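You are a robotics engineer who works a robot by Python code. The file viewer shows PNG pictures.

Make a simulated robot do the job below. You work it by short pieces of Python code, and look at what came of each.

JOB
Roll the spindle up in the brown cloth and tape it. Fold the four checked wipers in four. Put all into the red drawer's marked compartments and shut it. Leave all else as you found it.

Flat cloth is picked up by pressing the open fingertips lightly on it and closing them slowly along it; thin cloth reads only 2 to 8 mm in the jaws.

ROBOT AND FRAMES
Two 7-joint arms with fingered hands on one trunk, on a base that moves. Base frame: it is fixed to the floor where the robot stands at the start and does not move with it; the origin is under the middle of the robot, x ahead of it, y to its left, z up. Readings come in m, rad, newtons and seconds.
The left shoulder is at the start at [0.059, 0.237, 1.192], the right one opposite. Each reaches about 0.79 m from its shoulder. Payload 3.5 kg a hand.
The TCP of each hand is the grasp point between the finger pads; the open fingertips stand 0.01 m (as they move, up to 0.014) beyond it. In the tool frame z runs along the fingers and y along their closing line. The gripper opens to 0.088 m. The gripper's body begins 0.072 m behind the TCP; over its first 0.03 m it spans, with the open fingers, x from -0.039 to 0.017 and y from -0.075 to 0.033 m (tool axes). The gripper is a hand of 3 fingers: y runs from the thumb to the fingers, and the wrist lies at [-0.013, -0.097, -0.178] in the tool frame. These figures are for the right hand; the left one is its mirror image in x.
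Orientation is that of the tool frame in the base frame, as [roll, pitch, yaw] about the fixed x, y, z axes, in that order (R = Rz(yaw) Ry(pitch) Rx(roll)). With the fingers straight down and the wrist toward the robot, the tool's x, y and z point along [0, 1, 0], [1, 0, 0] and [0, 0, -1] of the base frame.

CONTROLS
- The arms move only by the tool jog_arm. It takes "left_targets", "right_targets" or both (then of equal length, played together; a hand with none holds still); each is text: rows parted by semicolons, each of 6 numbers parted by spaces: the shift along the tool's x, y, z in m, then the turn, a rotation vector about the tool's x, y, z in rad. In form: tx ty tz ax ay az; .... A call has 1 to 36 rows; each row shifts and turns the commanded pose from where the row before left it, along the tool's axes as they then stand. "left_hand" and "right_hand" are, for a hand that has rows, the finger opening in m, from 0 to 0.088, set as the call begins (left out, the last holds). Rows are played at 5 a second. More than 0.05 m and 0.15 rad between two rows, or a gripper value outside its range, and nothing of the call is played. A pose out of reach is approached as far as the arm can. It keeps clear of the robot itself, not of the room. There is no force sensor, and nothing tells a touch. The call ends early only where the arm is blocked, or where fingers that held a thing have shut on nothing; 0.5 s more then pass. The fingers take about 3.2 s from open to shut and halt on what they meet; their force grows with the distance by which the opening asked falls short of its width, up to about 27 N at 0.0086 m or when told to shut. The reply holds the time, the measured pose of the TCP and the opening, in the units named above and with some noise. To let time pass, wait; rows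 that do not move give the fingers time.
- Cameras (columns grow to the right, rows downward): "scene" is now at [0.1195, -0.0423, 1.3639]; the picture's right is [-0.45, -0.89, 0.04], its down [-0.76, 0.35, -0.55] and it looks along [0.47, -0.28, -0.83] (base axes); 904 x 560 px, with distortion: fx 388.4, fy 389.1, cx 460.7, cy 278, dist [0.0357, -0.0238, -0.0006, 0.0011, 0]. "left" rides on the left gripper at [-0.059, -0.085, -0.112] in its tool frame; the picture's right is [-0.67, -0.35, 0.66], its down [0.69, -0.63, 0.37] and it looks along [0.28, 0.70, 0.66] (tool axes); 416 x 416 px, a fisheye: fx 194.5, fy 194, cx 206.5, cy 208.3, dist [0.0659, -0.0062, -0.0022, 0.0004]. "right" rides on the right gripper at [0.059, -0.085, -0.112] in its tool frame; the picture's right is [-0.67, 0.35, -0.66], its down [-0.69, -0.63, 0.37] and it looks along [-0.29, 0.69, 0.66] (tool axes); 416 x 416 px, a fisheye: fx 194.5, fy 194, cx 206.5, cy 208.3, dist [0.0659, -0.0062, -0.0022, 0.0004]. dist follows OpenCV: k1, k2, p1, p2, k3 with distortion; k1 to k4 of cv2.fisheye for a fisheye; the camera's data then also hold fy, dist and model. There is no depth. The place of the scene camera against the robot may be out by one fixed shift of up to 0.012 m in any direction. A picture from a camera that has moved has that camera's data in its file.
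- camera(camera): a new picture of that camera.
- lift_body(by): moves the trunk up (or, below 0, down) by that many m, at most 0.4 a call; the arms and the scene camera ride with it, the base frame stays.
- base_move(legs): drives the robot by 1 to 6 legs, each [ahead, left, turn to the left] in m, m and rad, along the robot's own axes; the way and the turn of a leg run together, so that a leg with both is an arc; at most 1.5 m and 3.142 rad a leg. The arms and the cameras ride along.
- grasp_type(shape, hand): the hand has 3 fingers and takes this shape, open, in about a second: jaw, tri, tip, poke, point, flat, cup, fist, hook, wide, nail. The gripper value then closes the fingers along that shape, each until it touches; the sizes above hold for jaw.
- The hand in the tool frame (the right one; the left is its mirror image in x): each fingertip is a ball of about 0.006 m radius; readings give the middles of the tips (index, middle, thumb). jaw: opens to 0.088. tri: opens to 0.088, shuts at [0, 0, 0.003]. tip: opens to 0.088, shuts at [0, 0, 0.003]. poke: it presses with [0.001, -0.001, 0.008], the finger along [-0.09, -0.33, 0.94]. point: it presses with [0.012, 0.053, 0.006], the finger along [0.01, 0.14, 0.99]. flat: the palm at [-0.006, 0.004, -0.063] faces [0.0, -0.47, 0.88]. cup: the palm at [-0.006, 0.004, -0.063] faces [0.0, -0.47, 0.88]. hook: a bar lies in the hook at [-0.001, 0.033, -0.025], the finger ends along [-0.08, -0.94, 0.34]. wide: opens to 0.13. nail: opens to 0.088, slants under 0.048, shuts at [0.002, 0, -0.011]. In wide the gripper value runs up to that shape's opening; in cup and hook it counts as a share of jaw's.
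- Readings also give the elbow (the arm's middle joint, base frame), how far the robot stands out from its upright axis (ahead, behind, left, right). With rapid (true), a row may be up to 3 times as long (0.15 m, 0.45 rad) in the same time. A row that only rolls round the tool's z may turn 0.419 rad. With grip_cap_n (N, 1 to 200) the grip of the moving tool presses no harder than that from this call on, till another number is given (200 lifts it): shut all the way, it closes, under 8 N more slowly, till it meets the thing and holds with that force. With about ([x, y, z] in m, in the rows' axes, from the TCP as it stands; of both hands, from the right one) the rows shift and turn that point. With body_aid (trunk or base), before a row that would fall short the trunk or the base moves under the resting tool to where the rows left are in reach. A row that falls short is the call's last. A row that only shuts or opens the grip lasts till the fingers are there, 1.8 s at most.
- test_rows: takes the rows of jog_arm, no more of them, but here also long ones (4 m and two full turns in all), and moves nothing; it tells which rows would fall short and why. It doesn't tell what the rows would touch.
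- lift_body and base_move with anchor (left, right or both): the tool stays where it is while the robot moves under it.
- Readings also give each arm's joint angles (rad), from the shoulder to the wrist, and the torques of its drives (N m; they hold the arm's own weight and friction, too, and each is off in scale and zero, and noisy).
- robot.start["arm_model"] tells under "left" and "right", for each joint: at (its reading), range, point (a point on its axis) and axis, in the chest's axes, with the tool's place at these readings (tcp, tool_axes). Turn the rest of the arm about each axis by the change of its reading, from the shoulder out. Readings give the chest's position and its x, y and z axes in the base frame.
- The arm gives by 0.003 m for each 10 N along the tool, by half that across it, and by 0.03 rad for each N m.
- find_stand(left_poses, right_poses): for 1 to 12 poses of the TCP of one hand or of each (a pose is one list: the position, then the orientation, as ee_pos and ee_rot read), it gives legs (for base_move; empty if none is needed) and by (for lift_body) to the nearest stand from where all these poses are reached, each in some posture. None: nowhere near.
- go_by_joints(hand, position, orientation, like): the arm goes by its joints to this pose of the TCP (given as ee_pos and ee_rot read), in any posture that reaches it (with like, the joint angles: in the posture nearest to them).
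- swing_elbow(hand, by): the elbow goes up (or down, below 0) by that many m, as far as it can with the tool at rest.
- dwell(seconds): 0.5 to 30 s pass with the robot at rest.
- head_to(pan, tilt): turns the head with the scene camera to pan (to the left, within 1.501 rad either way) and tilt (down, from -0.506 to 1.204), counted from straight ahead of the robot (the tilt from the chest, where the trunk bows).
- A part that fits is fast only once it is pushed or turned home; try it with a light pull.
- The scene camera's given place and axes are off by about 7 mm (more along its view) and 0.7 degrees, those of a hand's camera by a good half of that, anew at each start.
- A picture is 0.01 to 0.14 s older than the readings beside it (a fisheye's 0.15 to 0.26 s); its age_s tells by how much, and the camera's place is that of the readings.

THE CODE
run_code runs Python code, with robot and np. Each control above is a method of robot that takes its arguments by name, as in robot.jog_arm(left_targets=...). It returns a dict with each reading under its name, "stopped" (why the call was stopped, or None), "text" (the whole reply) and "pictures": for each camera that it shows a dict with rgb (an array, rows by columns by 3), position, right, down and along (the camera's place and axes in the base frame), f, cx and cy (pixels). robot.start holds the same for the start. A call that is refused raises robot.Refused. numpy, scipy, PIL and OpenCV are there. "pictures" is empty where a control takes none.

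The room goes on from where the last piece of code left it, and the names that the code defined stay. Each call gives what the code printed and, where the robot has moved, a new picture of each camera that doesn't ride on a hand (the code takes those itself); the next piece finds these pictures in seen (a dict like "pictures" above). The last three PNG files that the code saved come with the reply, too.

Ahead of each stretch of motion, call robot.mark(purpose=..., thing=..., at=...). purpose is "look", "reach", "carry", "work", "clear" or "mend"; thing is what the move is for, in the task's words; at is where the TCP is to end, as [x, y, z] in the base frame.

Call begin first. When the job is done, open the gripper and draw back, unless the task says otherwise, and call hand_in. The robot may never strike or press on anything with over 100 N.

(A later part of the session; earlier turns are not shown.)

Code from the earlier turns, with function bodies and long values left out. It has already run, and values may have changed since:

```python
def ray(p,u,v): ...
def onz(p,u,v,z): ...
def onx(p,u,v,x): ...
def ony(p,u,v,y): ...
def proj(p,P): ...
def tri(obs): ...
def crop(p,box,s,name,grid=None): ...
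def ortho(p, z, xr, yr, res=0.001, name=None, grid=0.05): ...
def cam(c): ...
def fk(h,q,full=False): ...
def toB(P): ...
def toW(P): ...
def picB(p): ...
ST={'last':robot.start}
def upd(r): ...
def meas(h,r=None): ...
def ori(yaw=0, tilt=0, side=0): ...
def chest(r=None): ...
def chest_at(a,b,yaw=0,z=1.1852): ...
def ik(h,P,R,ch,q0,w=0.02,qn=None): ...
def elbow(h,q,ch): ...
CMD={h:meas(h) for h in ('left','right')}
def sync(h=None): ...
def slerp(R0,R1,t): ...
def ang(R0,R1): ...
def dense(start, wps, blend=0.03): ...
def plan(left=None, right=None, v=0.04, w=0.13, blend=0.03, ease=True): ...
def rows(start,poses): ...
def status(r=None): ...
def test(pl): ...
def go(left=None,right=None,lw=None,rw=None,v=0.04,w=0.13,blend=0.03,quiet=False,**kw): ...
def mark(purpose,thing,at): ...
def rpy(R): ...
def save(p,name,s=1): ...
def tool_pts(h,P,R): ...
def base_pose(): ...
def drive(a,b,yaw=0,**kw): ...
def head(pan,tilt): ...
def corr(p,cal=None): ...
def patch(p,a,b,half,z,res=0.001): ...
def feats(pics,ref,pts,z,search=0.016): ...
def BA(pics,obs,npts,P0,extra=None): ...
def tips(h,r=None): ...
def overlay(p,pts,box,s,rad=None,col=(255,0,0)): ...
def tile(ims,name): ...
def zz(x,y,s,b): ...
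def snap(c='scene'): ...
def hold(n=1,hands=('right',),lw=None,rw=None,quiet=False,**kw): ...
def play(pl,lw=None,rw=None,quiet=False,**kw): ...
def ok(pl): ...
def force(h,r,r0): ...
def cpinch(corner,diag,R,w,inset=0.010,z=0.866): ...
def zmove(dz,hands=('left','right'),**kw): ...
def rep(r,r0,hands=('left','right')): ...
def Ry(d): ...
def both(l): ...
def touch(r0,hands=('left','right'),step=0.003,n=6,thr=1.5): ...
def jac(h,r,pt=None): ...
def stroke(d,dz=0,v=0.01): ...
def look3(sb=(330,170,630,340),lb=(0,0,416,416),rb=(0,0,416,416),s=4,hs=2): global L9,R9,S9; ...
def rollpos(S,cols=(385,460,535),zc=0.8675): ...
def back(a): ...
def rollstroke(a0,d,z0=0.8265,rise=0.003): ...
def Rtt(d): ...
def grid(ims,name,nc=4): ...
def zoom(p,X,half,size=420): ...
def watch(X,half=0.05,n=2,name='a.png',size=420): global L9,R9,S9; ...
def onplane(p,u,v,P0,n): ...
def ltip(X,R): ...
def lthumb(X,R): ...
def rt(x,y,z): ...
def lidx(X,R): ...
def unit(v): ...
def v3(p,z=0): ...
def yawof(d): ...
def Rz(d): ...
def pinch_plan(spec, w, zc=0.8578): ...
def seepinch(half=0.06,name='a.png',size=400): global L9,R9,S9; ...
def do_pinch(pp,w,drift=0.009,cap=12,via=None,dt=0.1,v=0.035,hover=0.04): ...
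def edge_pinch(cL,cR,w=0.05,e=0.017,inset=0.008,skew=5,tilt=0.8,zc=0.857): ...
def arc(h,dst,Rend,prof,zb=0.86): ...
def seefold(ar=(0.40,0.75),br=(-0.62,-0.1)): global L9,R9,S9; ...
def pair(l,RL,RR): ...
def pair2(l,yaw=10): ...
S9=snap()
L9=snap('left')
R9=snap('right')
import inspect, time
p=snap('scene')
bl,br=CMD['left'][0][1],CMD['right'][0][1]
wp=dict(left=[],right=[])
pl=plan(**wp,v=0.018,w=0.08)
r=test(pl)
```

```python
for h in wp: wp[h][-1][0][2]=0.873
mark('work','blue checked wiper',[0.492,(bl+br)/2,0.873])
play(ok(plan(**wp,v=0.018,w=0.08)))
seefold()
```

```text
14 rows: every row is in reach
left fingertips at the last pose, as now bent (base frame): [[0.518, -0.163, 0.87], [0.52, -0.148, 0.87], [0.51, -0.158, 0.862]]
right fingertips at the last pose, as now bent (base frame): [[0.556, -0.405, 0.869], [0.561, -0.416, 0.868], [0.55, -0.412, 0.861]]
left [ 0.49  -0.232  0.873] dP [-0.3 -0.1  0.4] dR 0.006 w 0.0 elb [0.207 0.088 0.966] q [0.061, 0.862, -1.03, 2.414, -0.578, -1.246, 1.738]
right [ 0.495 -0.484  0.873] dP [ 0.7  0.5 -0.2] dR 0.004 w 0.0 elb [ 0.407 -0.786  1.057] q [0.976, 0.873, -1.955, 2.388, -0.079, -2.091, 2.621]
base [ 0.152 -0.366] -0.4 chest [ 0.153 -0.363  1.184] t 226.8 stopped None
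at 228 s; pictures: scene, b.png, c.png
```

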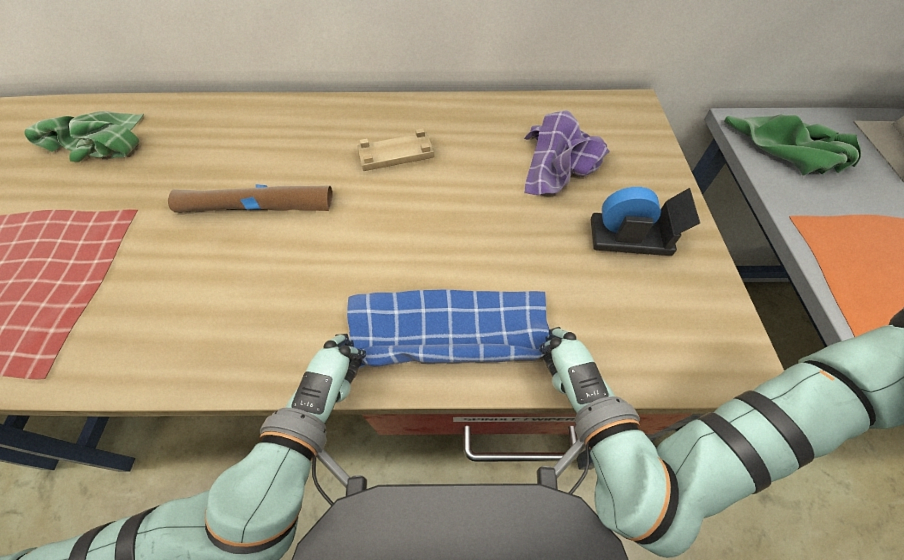

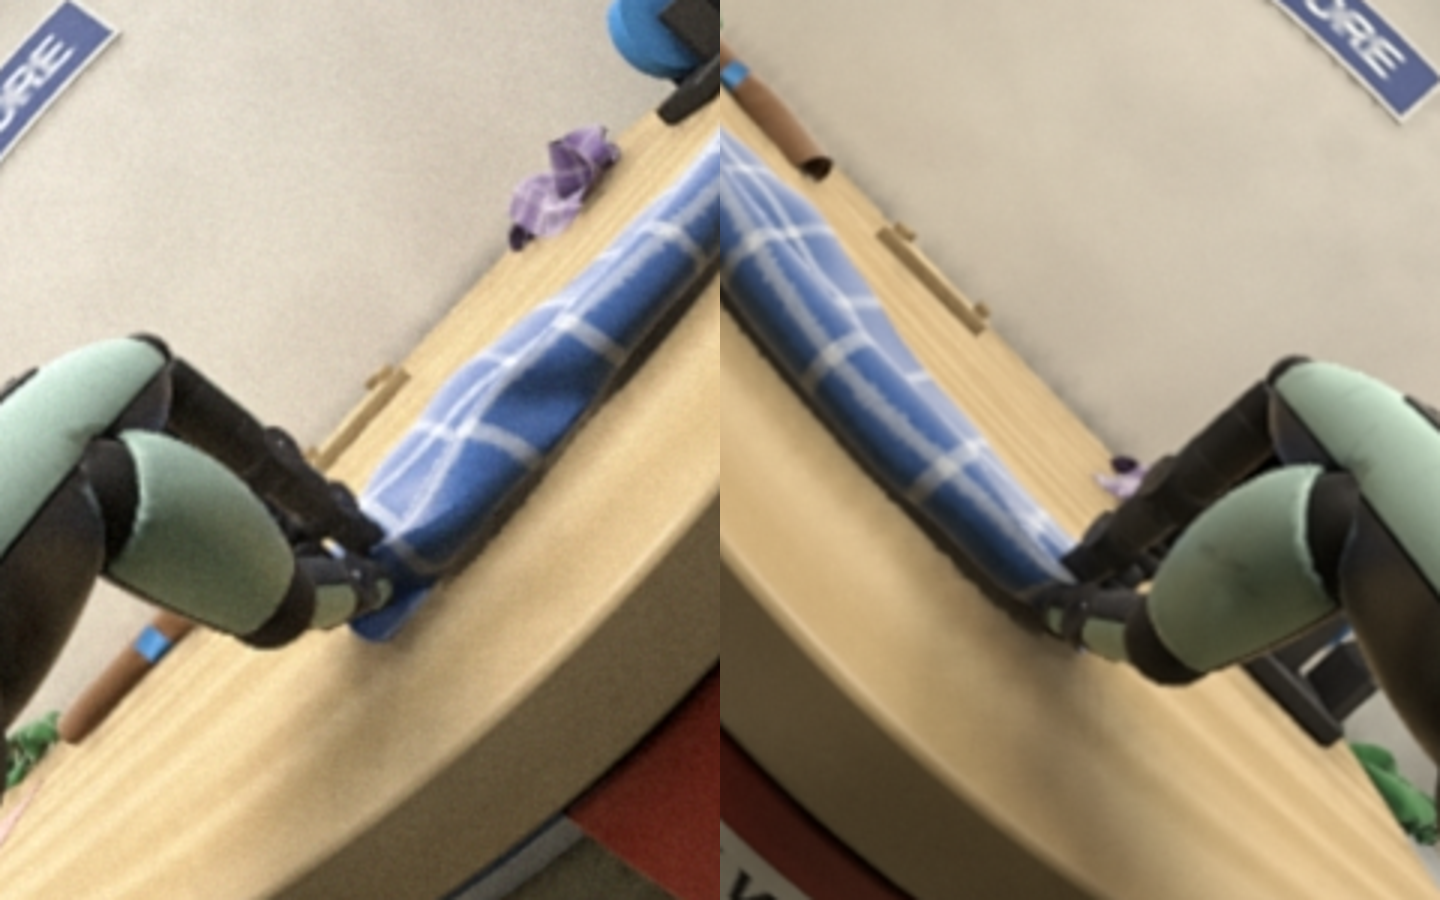

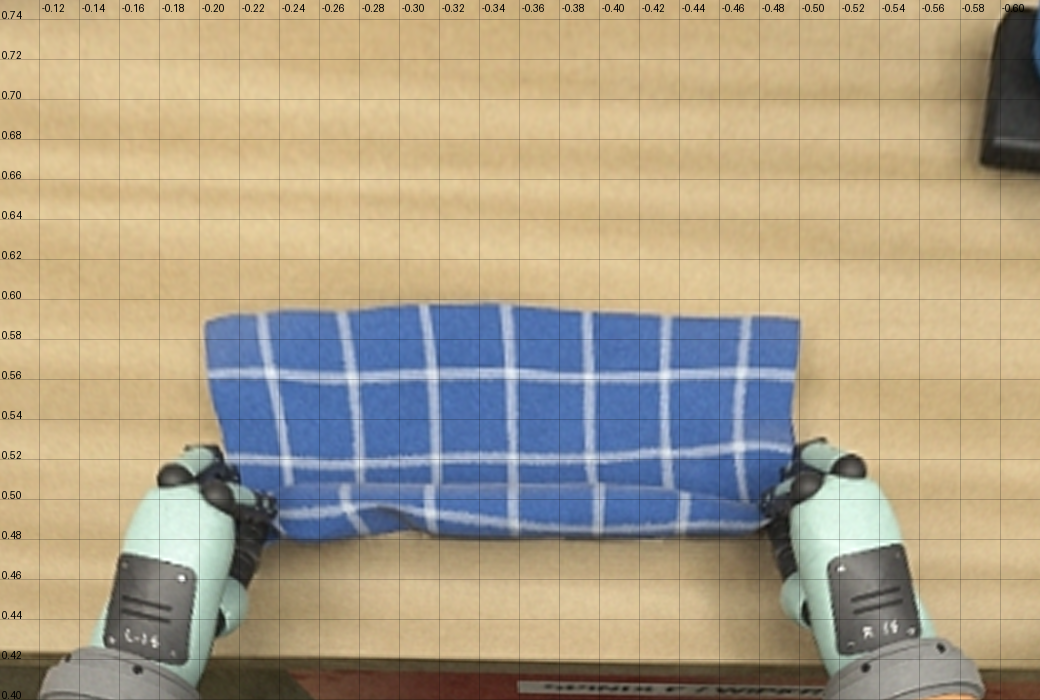

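```python
def WP(l):
    wp=dict(left=[],right=[])
    for a,z,t,y in l:
        wp['left'].append(([a-0.002,bl,z],ori(-y,t))); wp['right'].append(([a+0.002,br,z],ori(y,t)))
    return wp
mark('mend','blue checked wiper',[0.52,(bl+br)/2,0.94])
play(ok(plan(**WP([(0.52,0.94,32,14)]),v=0.025,w=0.08)))
S9=snap();L9=snap('left');R9=snap('right')
tile([overlay(L9,[],(100,60,416,376),2.4),overlay(R9,[],(0,60,316,376),2.4)],'b.png')
crop(S9,(300,230,600,400),4,'a.png',10)
```

```text
4 rows: left hand would fall short: row 3, 4 (row 3: joint 4 at its end (1 is at the shoulder); short by 0.023 m and 0.052 rad; the last pose is in reach with the trunk moved by 0.05 m; with body_aid the robot looks for a place from which the rows are in reach)
right hand would fall short: row 3, 4 (row 3: joint 4, 7 at its end (1 is at the shoulder); short by 0.011 m and 0.035 rad; the last pose is in reach with the trunk moved by 0.05 m; with body_aid the robot looks for a place from which the rows are in reach)
left fingertips at the last pose, as now bent (base frame): [[0.545, -0.159, 0.937], [0.548, -0.143, 0.937], [0.536, -0.153, 0.931]]
right fingertips at the last pose, as now bent (base frame): [[0.584, -0.402, 0.936], [0.589, -0.412, 0.936], [0.577, -0.409, 0.93]]
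Traceback (most recent call last):
  File "code85", line 8, in <module>
    play(ok(plan(**WP([(0.52,0.94,32,14)]),v=0.025,w=0.08)))
         ~~^^^^^^^^^^^^^^^^^^^^^^^^^^^^^^^^^^^^^^^^^^^^^^^^
  File "code19", line 19, in ok
    if 'every row is in reach' not in r['text']: raise RuntimeError('not in reach')
                                                 ^^^^^^^^^^^^^^^^^^^^^^^^^^^^^^^^^^
RuntimeError: not in reach
at 228 s; pictures: scene
```

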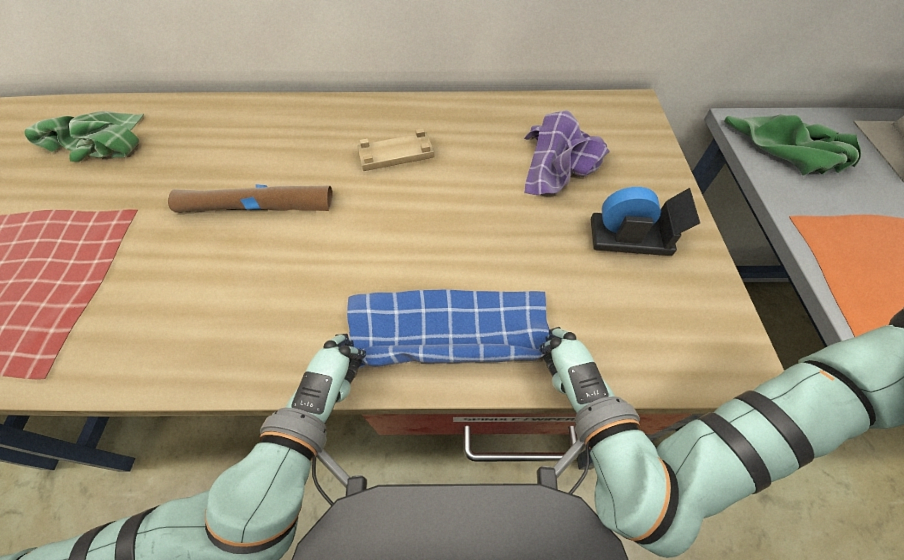

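```python
def test(pl,verbose=False):
    n=len(next(iter(pl.values())))
    step=int(np.ceil(n/36)); idx=list(range(step-1,n,step)); 
    if idx[-1]!=n-1: idx=idx[:35]+[n-1]
    r=robot.test_rows(**{h+'_targets':rows(CMD[h],[ps[i] for i in idx]) for h,ps in pl.items()})
    print('\n'.join(l for l in r['text'].split('\n') if 'fingertips' not in l))
    return r
mark('mend','blue checked wiper',[0.555,(bl+br)/2,0.94])
play(ok(plan(**WP([(0.555,0.94,30,14)]),v=0.025,w=0.08)))
S9=snap();L9=snap('left');R9=snap('right')
tile([overlay(L9,[],(100,60,416,376),2.4),overlay(R9,[],(0,60,316,376),2.4)],'b.png')
crop(S9,(300,230,600,400),4,'a.png',10)
```

```text
every row is in reach
left [ 0.553 -0.231  0.94 ] dP [0.3 0.6 0.3] dR 0.003 w 0.0 elb [0.271 0.072 0.962] q [0.258, 0.791, -0.688, 2.515, 0.23, -1.44, 1.368]
right [ 0.558 -0.484  0.939] dP [ 1.2  0.5 -0.8] dR 0.007 w 0.0 elb [ 0.439 -0.796  1.166] q [1.344, 1.044, -1.831, 2.494, 0.309, -1.745, 2.459]
base [ 0.152 -0.366] -0.4 chest [ 0.154 -0.364  1.184] t 229.7 stopped None
at 230 s; pictures: scene, b.png, a.png
```

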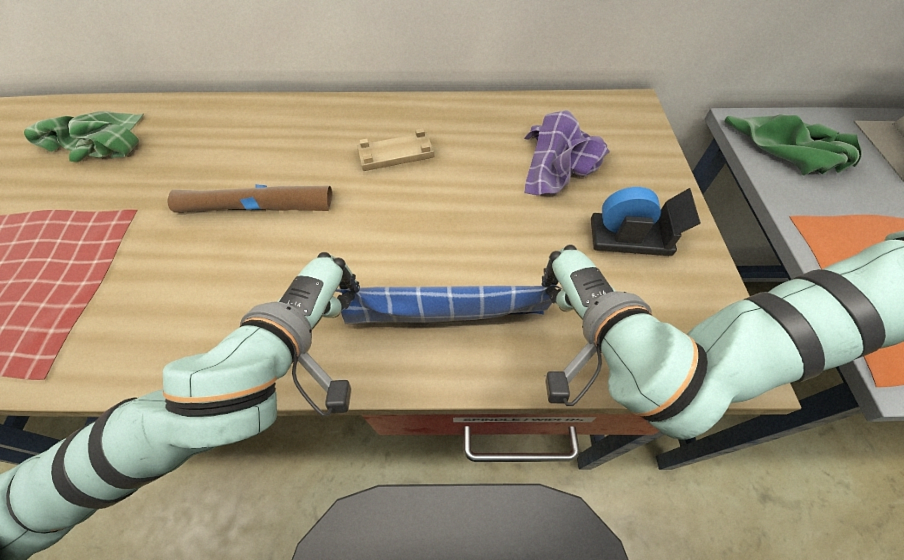

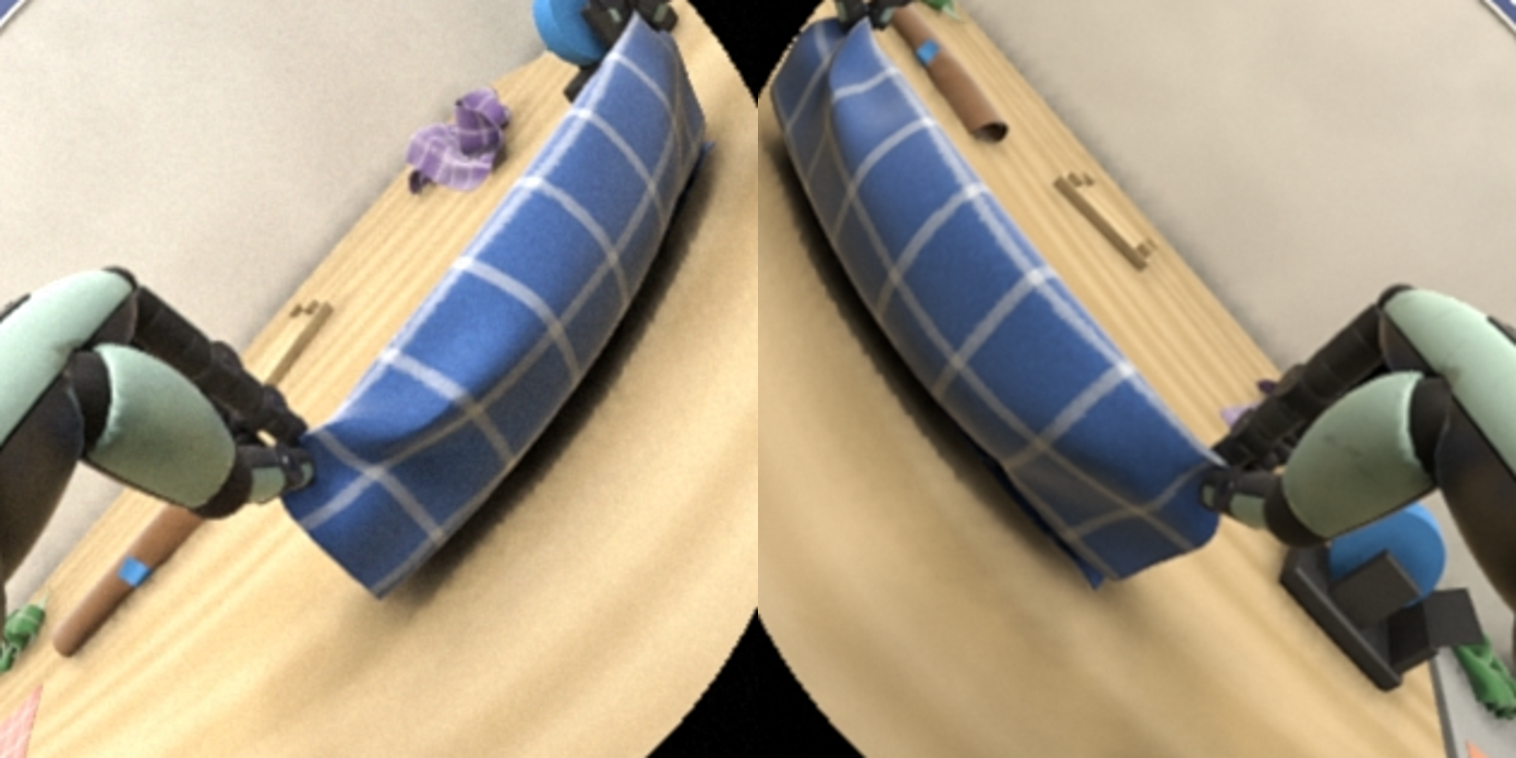

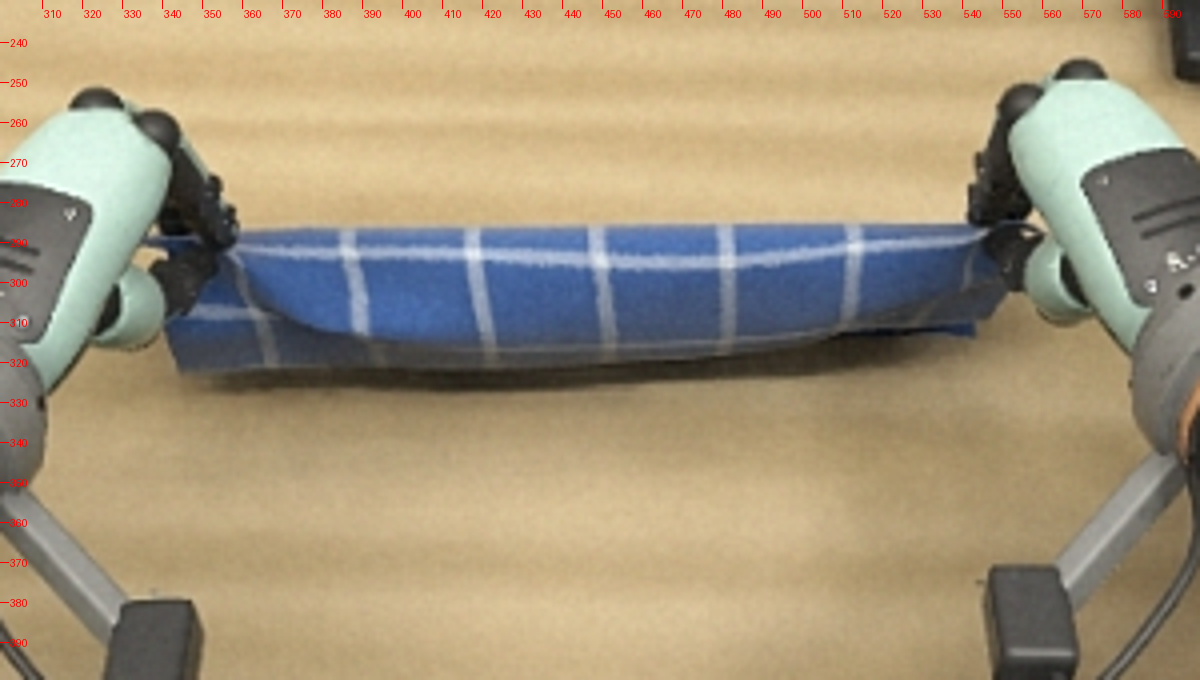

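```python
mark('mend','blue checked wiper',[0.75,(bl+br)/2,1.03])
play(ok(plan(**WP([(0.63,1.02,16,16),(0.75,1.032,12,14)]),v=0.035,w=0.1)))
S9=snap();L9=snap('left');R9=snap('right')
tile([overlay(L9,[],(100,60,416,376),2.4),overlay(R9,[],(0,60,316,376),2.4)],'b.png')
crop(S9,(300,120,600,290),4,'a.png',10)
```

```text
every row is in reach
left [ 0.749 -0.231  1.031] dP [ 0.5  1.3 -1. ] dR 0.006 w 0.0 elb [0.45  0.006 1.058] q [0.965, 0.677, -0.497, 1.789, 1.101, -1.655, 1.115]
right [ 0.753 -0.484  1.031] dP [ 1.3  1.1 -0.7] dR 0.008 w 0.0 elb [ 0.462 -0.742  1.29 ] q [1.854, 0.984, -1.803, 1.756, 1.122, -0.84, 1.587]
base [ 0.152 -0.366] -0.4 chest [ 0.155 -0.364  1.185] t 233.1 stopped None
at 234 s; pictures: scene, b.png, a.png
```

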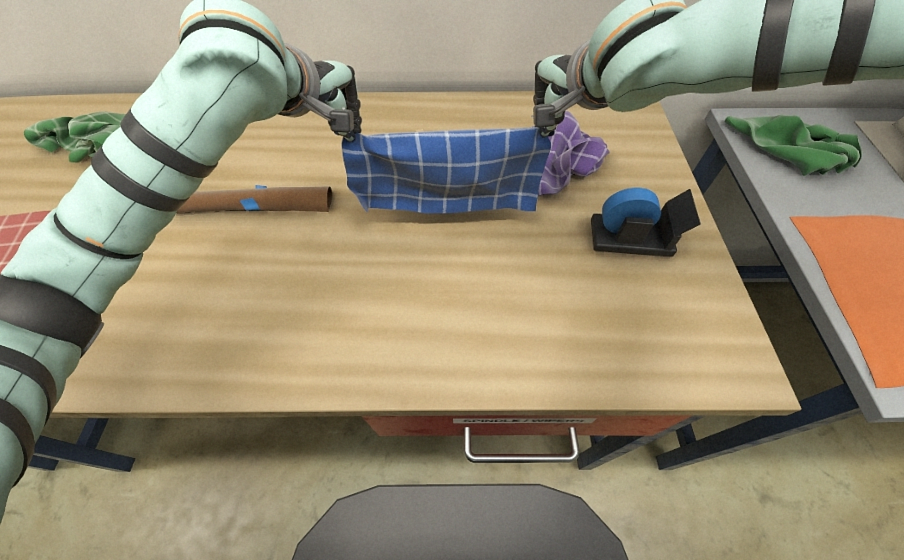

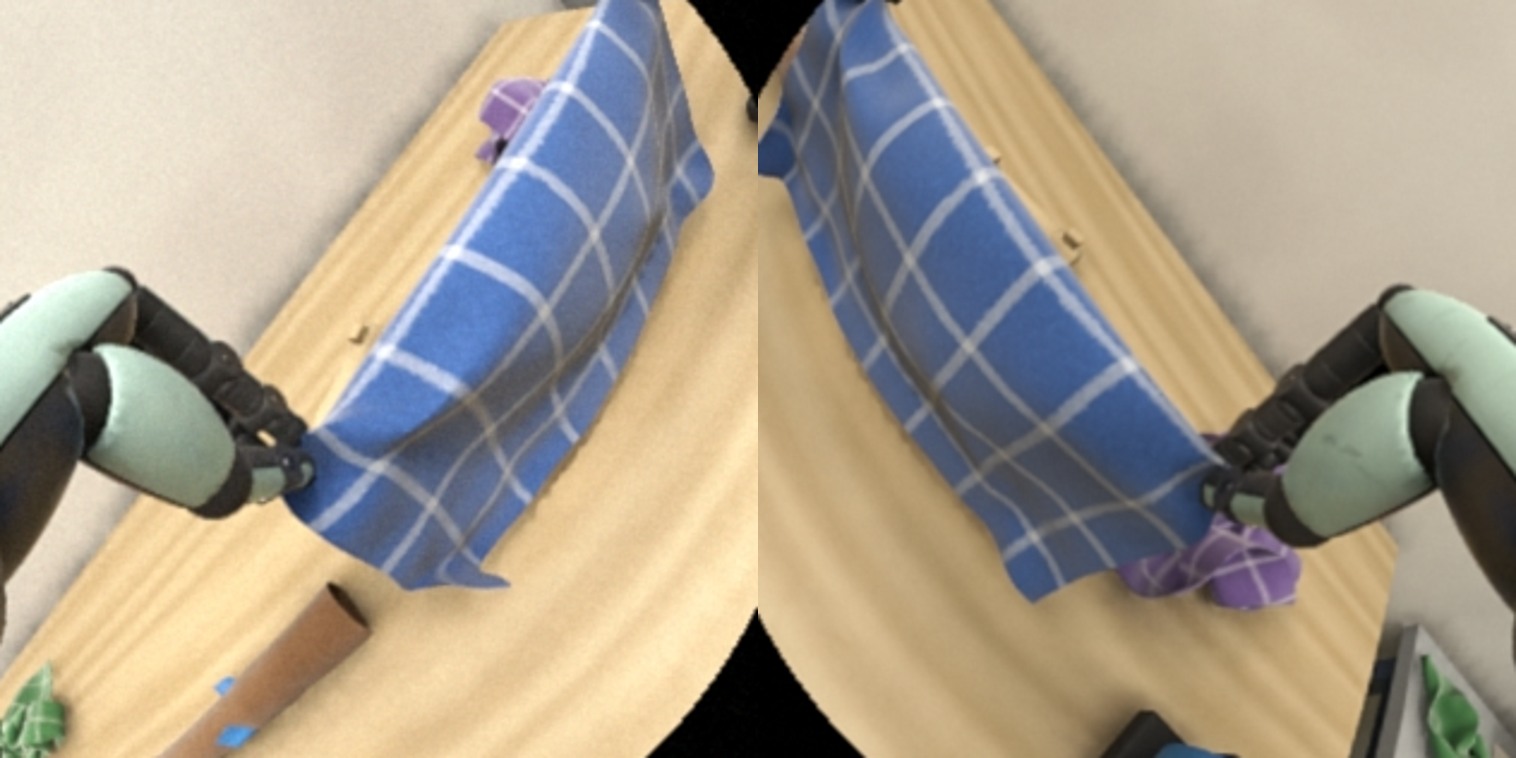

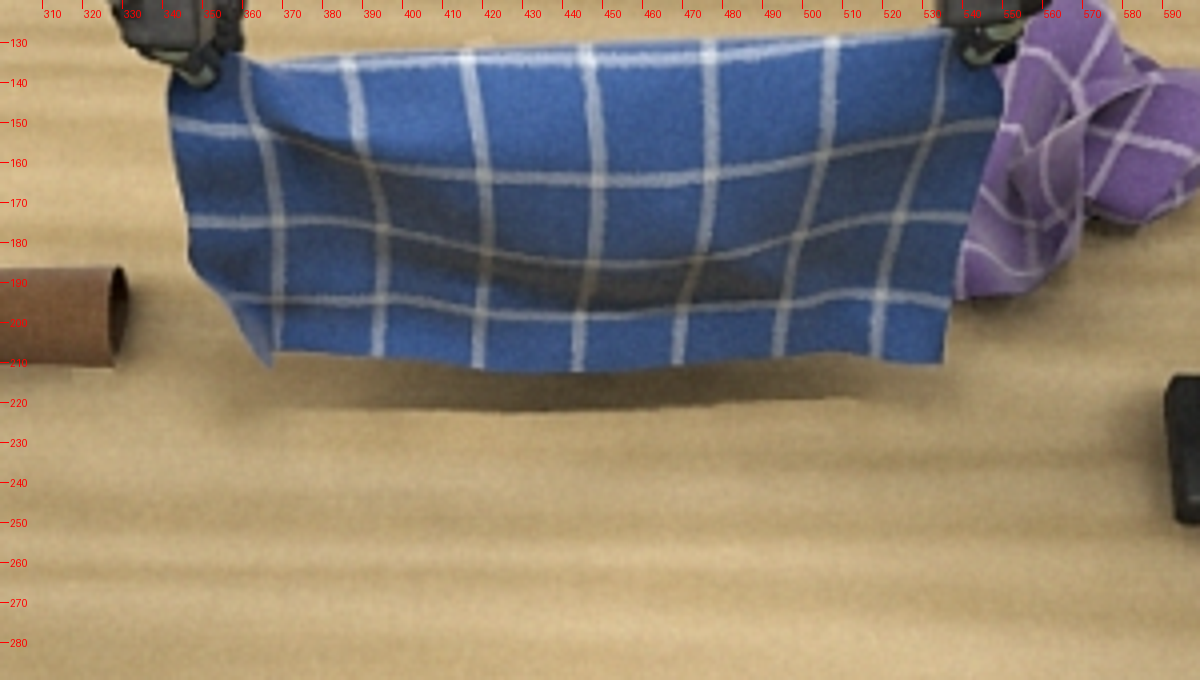

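```python
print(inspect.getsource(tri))
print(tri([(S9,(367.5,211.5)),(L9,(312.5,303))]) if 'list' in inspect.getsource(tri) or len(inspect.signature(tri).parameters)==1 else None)
```

```text
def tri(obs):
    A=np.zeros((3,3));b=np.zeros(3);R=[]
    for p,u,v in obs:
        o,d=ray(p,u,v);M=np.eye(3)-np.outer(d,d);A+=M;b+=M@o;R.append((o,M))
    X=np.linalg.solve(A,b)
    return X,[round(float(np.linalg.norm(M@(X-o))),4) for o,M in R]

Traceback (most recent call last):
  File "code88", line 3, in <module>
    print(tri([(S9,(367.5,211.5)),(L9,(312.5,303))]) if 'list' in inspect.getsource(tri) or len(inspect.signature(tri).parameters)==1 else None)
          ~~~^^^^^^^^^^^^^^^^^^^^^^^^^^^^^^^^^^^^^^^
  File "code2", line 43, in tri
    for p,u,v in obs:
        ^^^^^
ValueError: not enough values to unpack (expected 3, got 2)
at 234 s; pictures: none, as the robot has not moved
```

```python
print(tri([(S9,367.5,211.5),(L9,312.2,302.6)]))
print(tri([(S9,535,210.5),(R9,114.3,310.5)]))
# 7th line / vertical line crossings
print('2nd vertical line bottom', tri([(S9,393,208),(L9,100+533/2.4,60+503/2.4)]))
print('3rd', tri([(S9,418.5,211),(L9,100+578/2.4,60+442/2.4)]))
print('3rd x 7th', tri([(S9,419,198.5),(L9,100+557/2.4,60+400/2.4)]))
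print('3rd x 5th', tri([(S9,419.5,163.5),(L9,100+545/2.4,60+310/2.4)]))
print('3rd x 4th', tri([(S9,415.5,134),(L9,100+452/2.4,60+252/2.4)]))
```

```text
(array([ 0.697, -0.235,  0.924]), [0.0009, 0.0009])
(array([ 0.72 , -0.495,  0.893]), [0.0001, 0.0001])
2nd vertical line bottom (array([ 0.719, -0.268,  0.906]), [0.0001, 0.0001])
3rd (array([ 0.725, -0.307,  0.892]), [0.0, 0.0])
3rd x 7th (array([ 0.734, -0.312,  0.915]), [0.0036, 0.0036])
3rd x 5th (array([ 0.716, -0.319,  0.997]), [0.0003, 0.0003])
3rd x 4th (array([ 0.74 , -0.315,  1.025]), [0.0003, 0.0003])
at 234 s; pictures: none, as the robot has not moved
```

```python
upd(robot.dwell(seconds=2))
S9=snap();L9=snap('left');R9=snap('right')
tile([overlay(L9,[],(100,60,416,376),2.4),overlay(R9,[],(0,60,316,376),2.4)],'b.png')
crop(S9,(300,120,600,290),4,'a.png',10)
```

```text
at 236 s; pictures: scene, b.png, a.png
```

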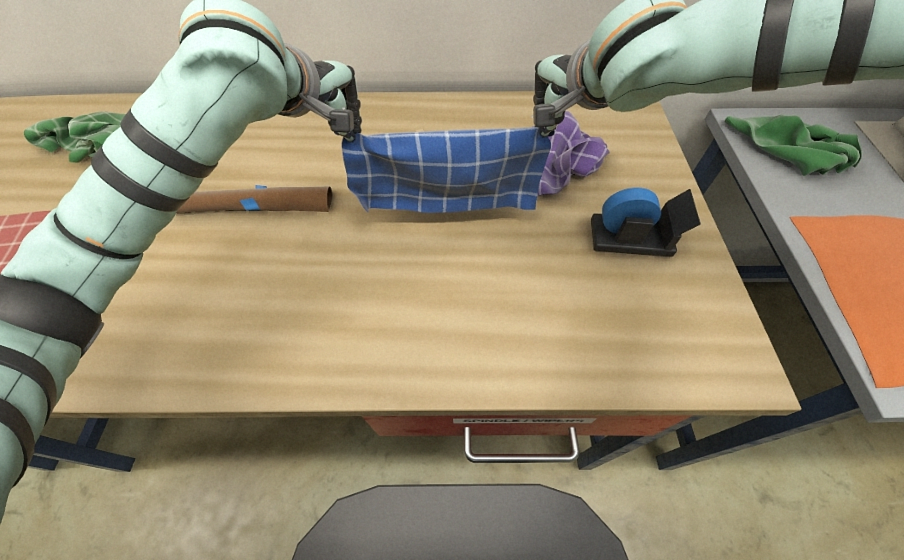

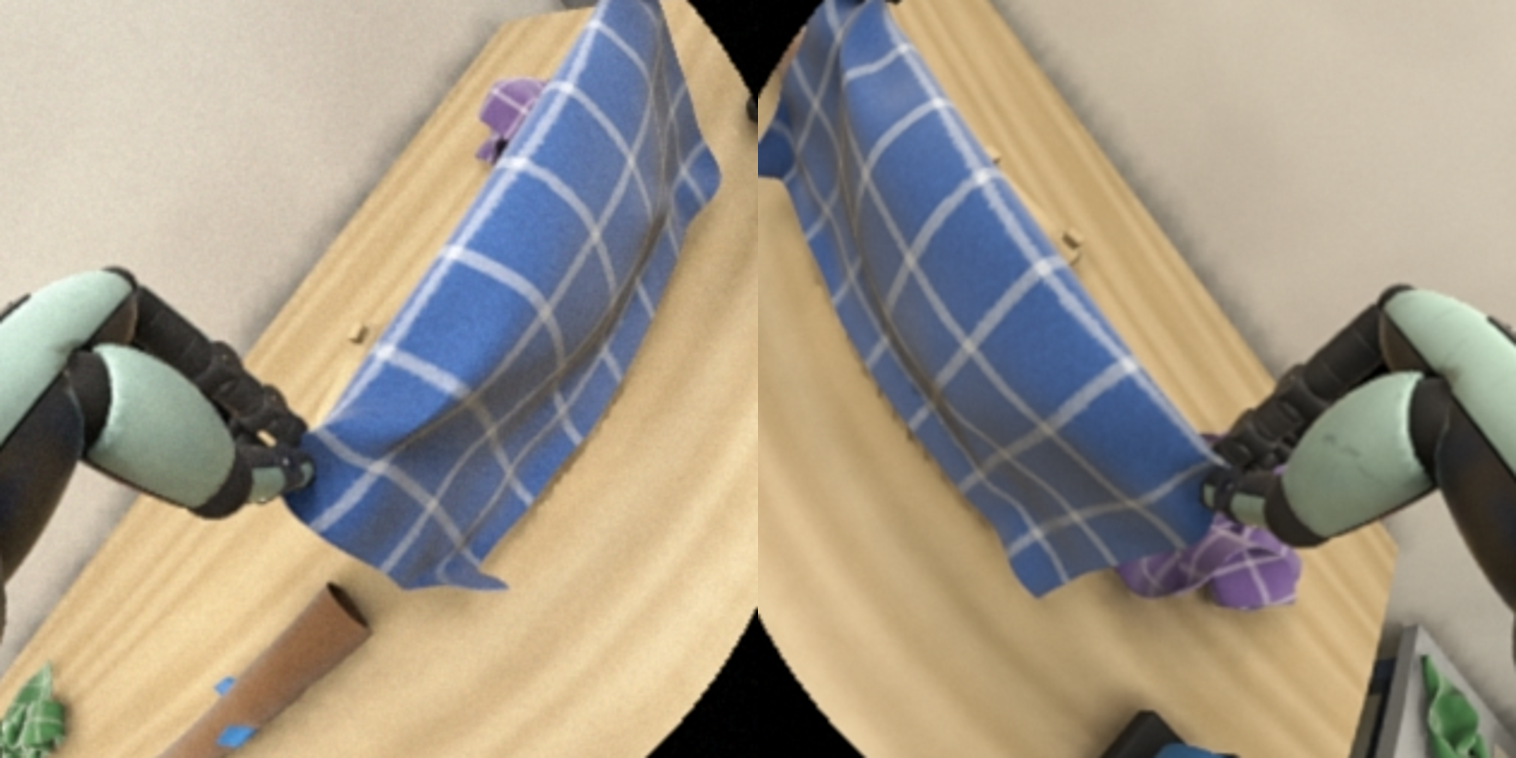

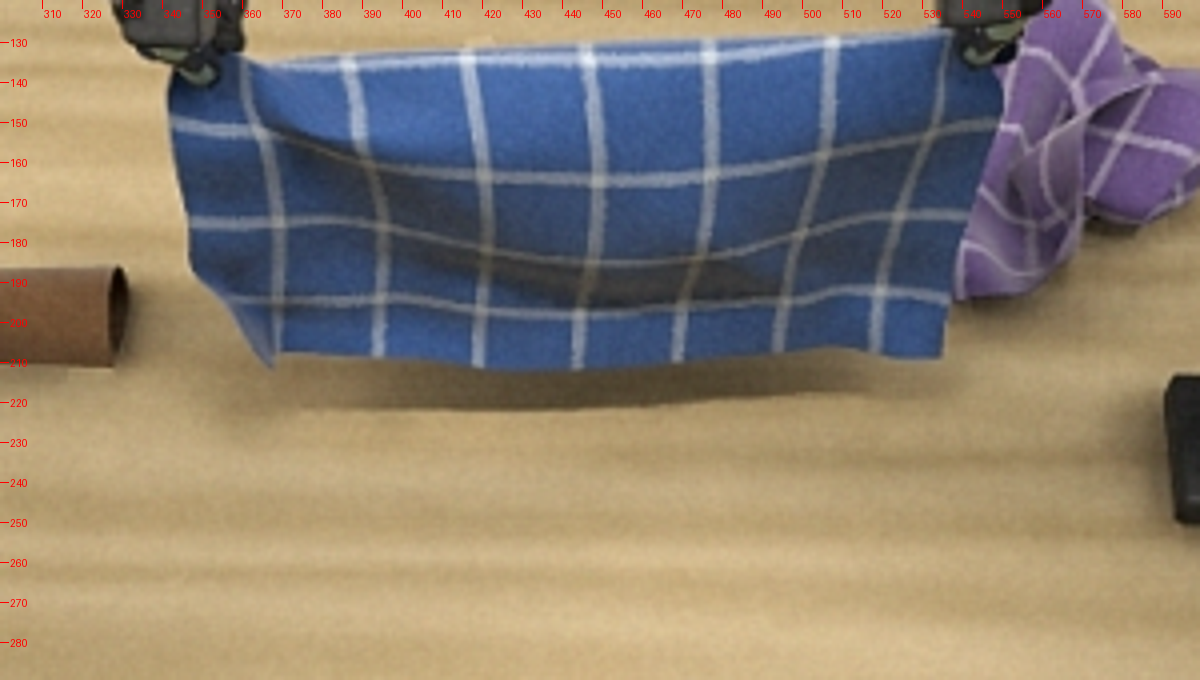

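```python
bl+=0.015; br+=0.015
mark('mend','blue checked wiper',[0.67,(bl+br)/2,0.962])
play(ok(plan(**WP([(0.60,1.025,5,14),(0.55,1.003,0,14),(0.61,0.985,0,14),(0.67,0.962,-2,14)]),v=[0.04,0.03,0.025,0.025],w=0.1,blend=0.02)))
S9=snap();L9=snap('left');R9=snap('right')
tile([overlay(L9,[],(100,60,416,376),2.4),overlay(R9,[],(0,60,316,376),2.4)],'b.png')
crop(S9,(290,170,590,340),4,'a.png',10)
```

```text
every row is in reach
left [ 0.669 -0.216  0.961] dP [ 0.7  1.  -1.1] dR 0.005 w 0.0 elb [0.42  0.029 1.033] q [0.826, 0.724, -0.536, 1.948, 1.304, -1.887, 1.283]
right [ 0.674 -0.469  0.961] dP [ 1.8  0.8 -0.7] dR 0.003 w 0.0 elb [ 0.47  -0.732  1.279] q [1.829, 0.932, -1.857, 1.892, 1.29, -0.962, 1.656]
base [ 0.152 -0.366] -0.4 chest [ 0.156 -0.363  1.184] t 238.5 stopped None
at 239 s; pictures: scene, b.png, a.png
```

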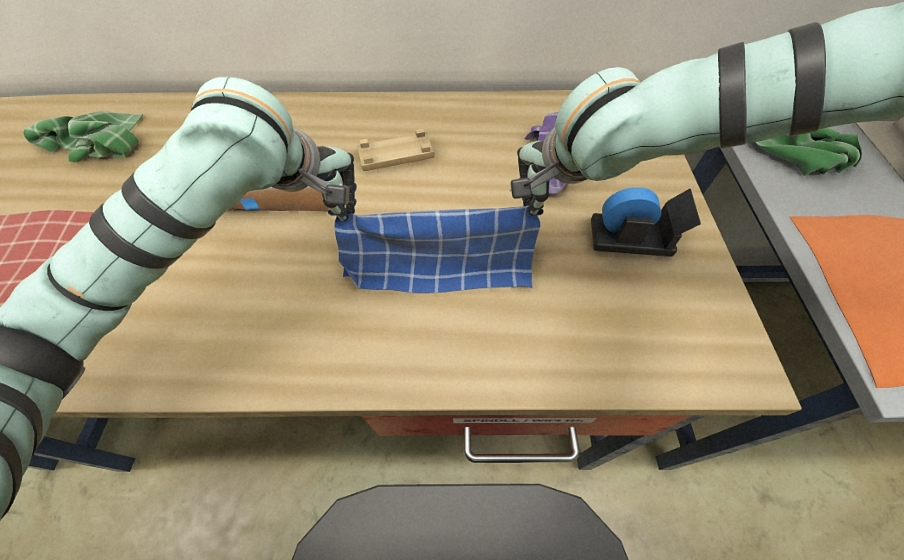

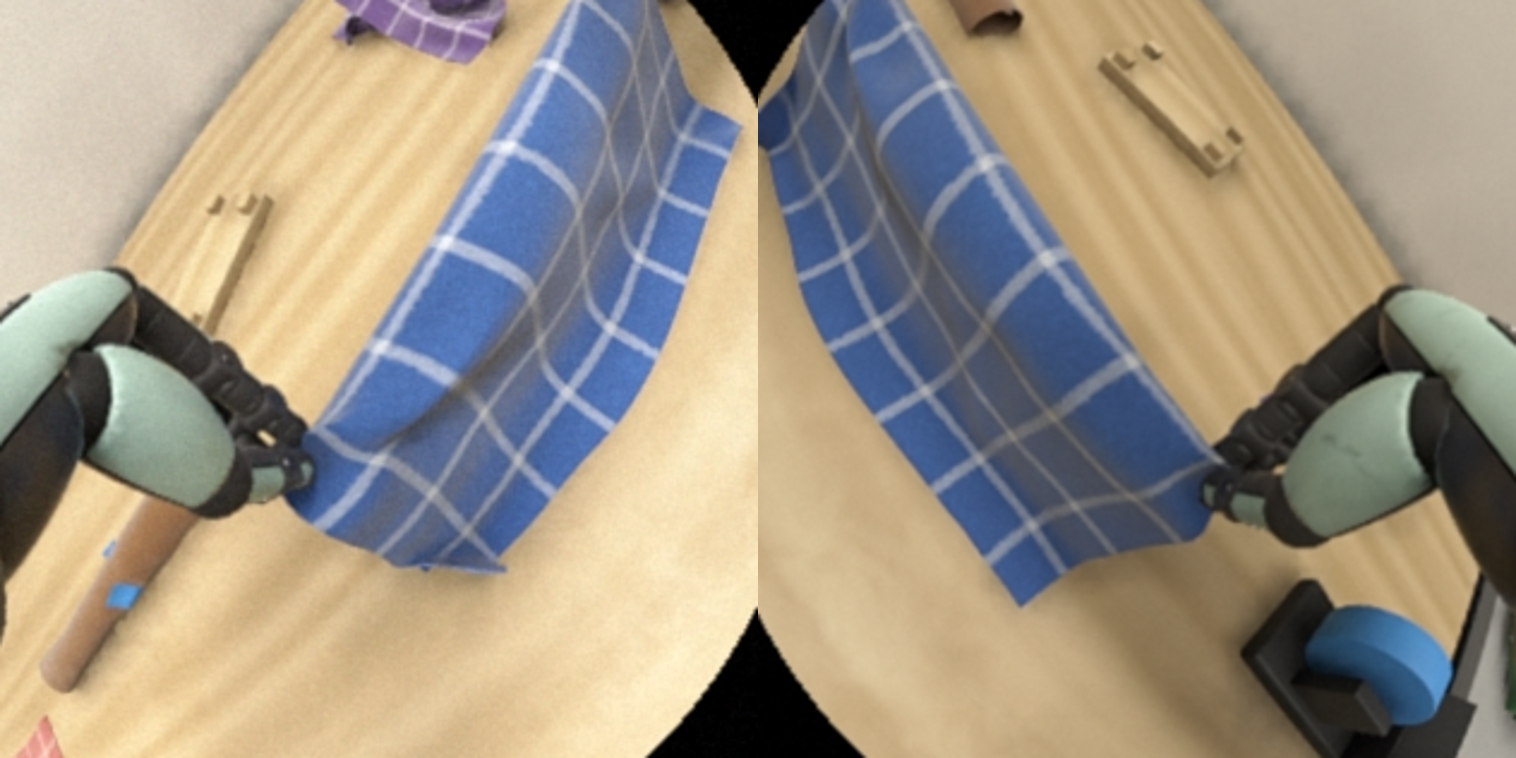

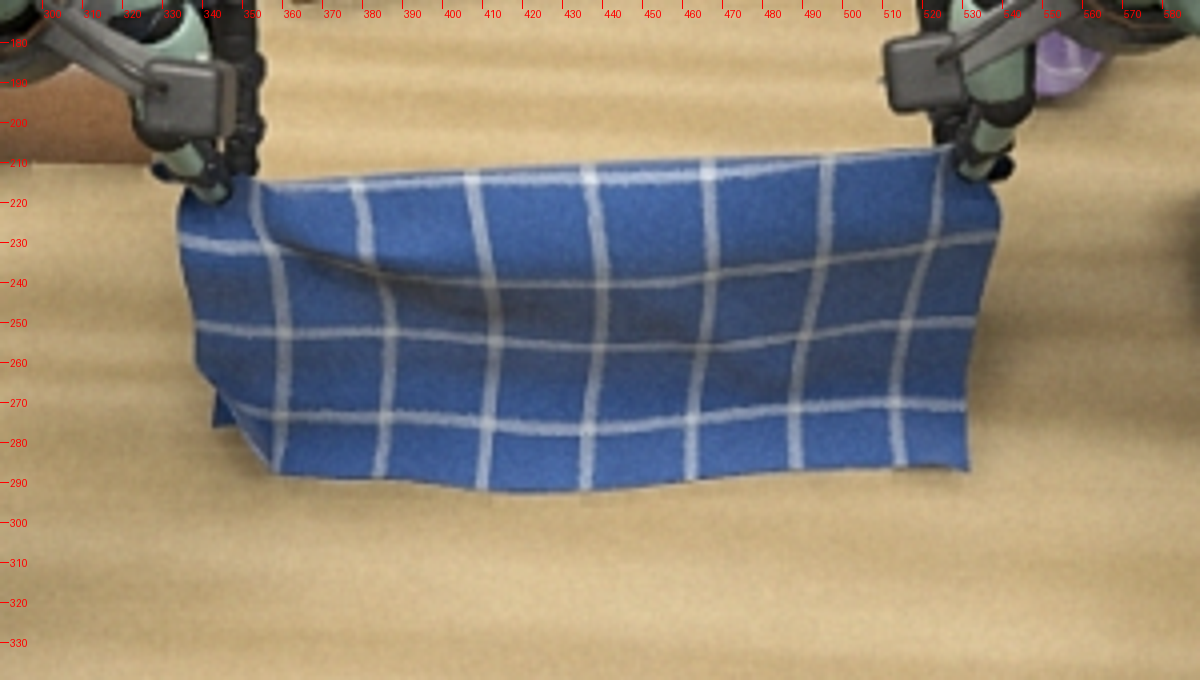

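```python
mark('work','blue checked wiper',[0.785,(bl+br)/2,0.868])
play(ok(plan(**WP([(0.725,0.925,-6,14),(0.765,0.888,-10,14),(0.787,0.868,-12,14)]),v=0.022,w=0.1,blend=0.02)))
seefold((0.55,0.9),(-0.6,-0.1))
```

```text
every row is in reach
left [ 0.786 -0.217  0.866] dP [ 1.1  0.4 -1.9] dR 0.006 w 0.0 elb [ 0.472 -0.063  1.049] q [1.052, 0.456, -0.606, 1.058, 1.175, -1.511, 0.74]
right [ 0.791 -0.47   0.867] dP [ 1.9  0.3 -1.5] dR 0.007 w 0.0 elb [ 0.509 -0.638  1.174] q [1.569, 0.513, -1.756, 0.935, 1.834, -0.894, 0.805]
base [ 0.152 -0.366] -0.4 chest [ 0.157 -0.364  1.185] t 241.0 stopped None
at 241 s; pictures: scene, b.png, c.png
```

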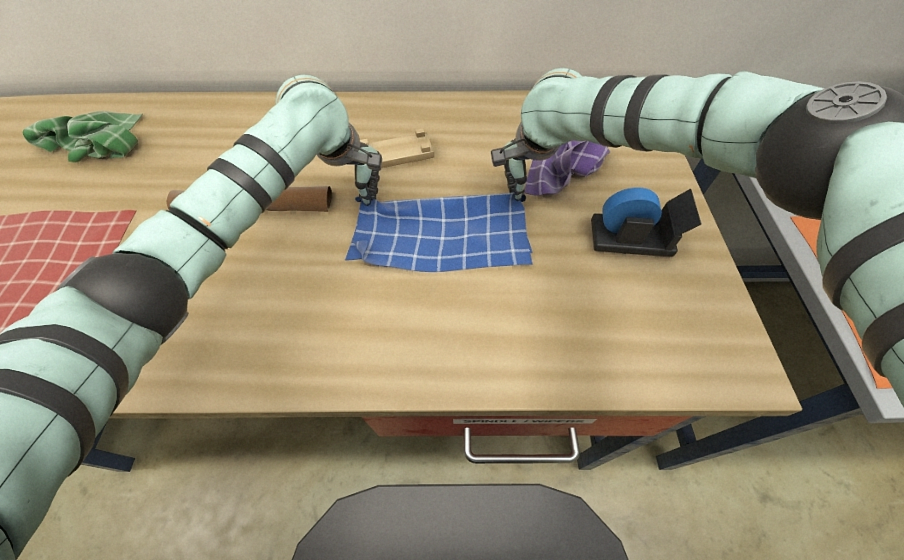

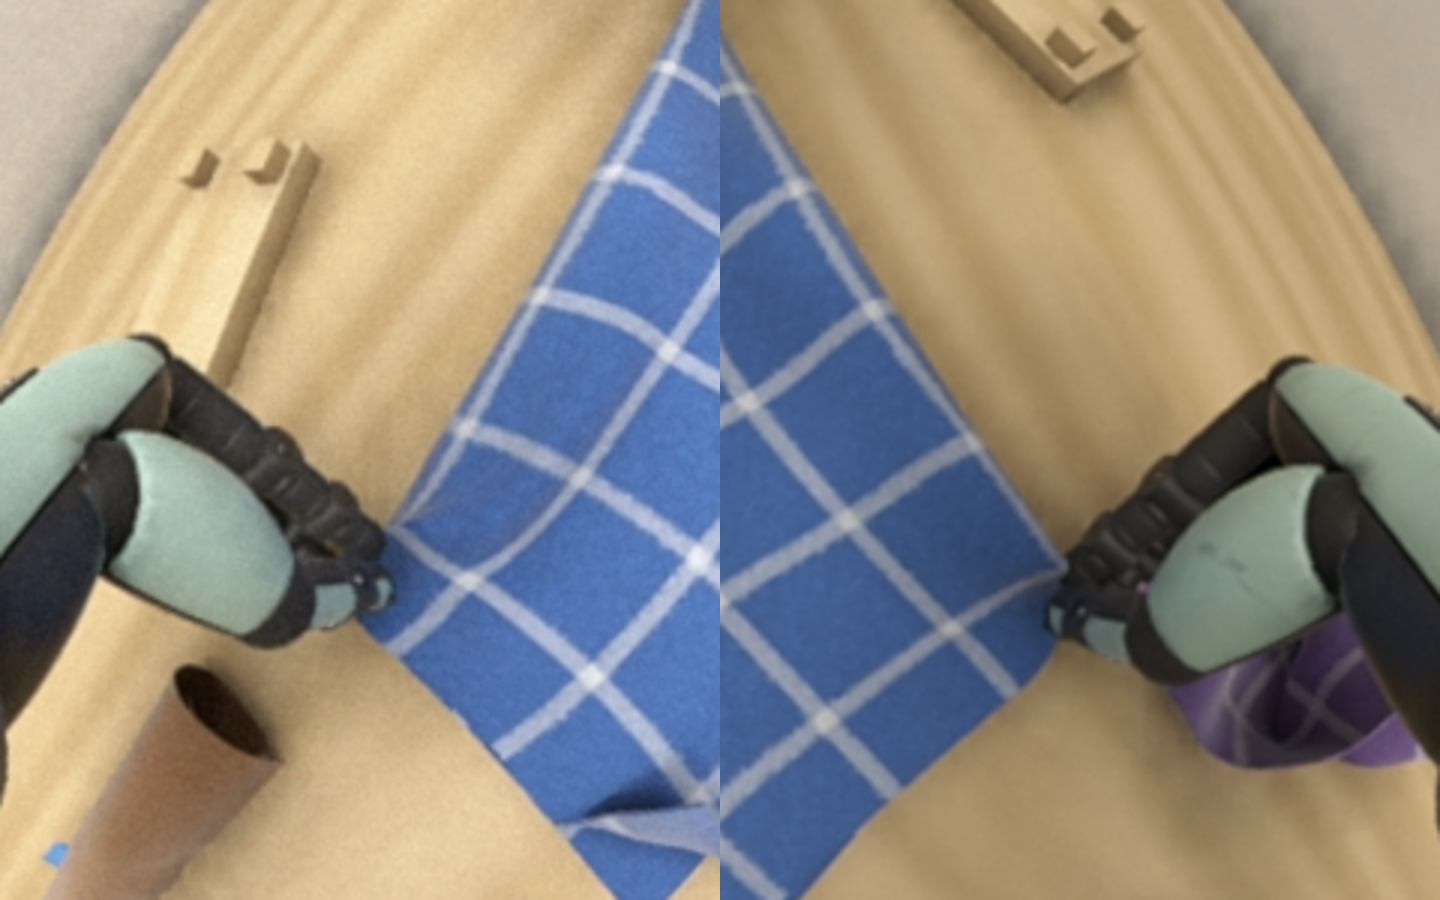

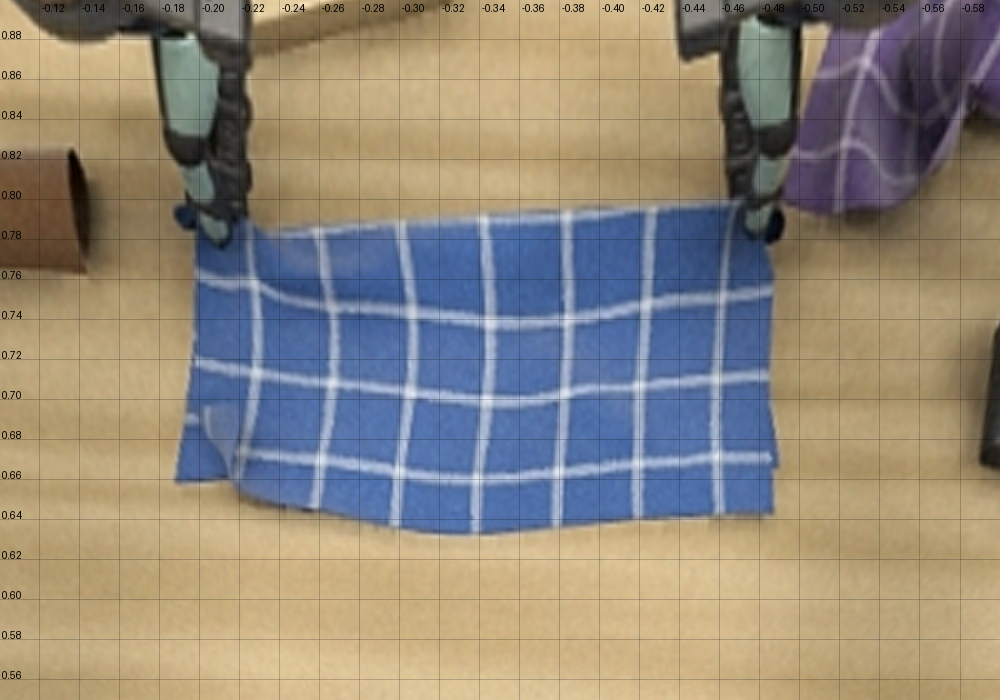

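```python
mark('clear','blue checked wiper',[0.76,-0.34,0.95])
pl={h:[(CMD[h][0]+[0.0015*i,0,0.001*i],CMD[h][1]) for i in range(1,6)] for h in ('left','right')}
play(pl,lw=0.03,rw=0.03,quiet=True)
r=play(ok(plan(left=[(CMD['left'][0]+[0.004,0.004,0.035],CMD['left'][1]),([0.74,-0.20,0.95],ori(-40,0))],right=[(CMD['right'][0]+[0.004,-0.004,0.035],CMD['right'][1]),([0.765,-0.47,0.95],ori(40,0))],v=[0.02,0.035])),lw=0.055,rw=0.055)
seefold((0.55,0.9),(-0.6,-0.1))
```

```text
every row is in reach
left [ 0.74  -0.199  0.95 ] dP [-0.3  1.5  0.2] dR 0.004 w 0.0538 elb [0.435 0.014 1.042] q [0.888, 0.682, -0.445, 1.536, 1.456, -1.538, 0.386]
right [ 0.766 -0.47   0.95 ] dP [0.9 0.  0.2] dR 0.005 w 0.0538 elb [ 0.487 -0.721  1.213] q [1.59, 0.827, -1.6, 1.358, 1.785, -0.728, 0.377]
base [ 0.152 -0.366] -0.4 chest [ 0.156 -0.363  1.185] t 244.8 stopped None
at 245 s; pictures: scene, b.png, c.png
```

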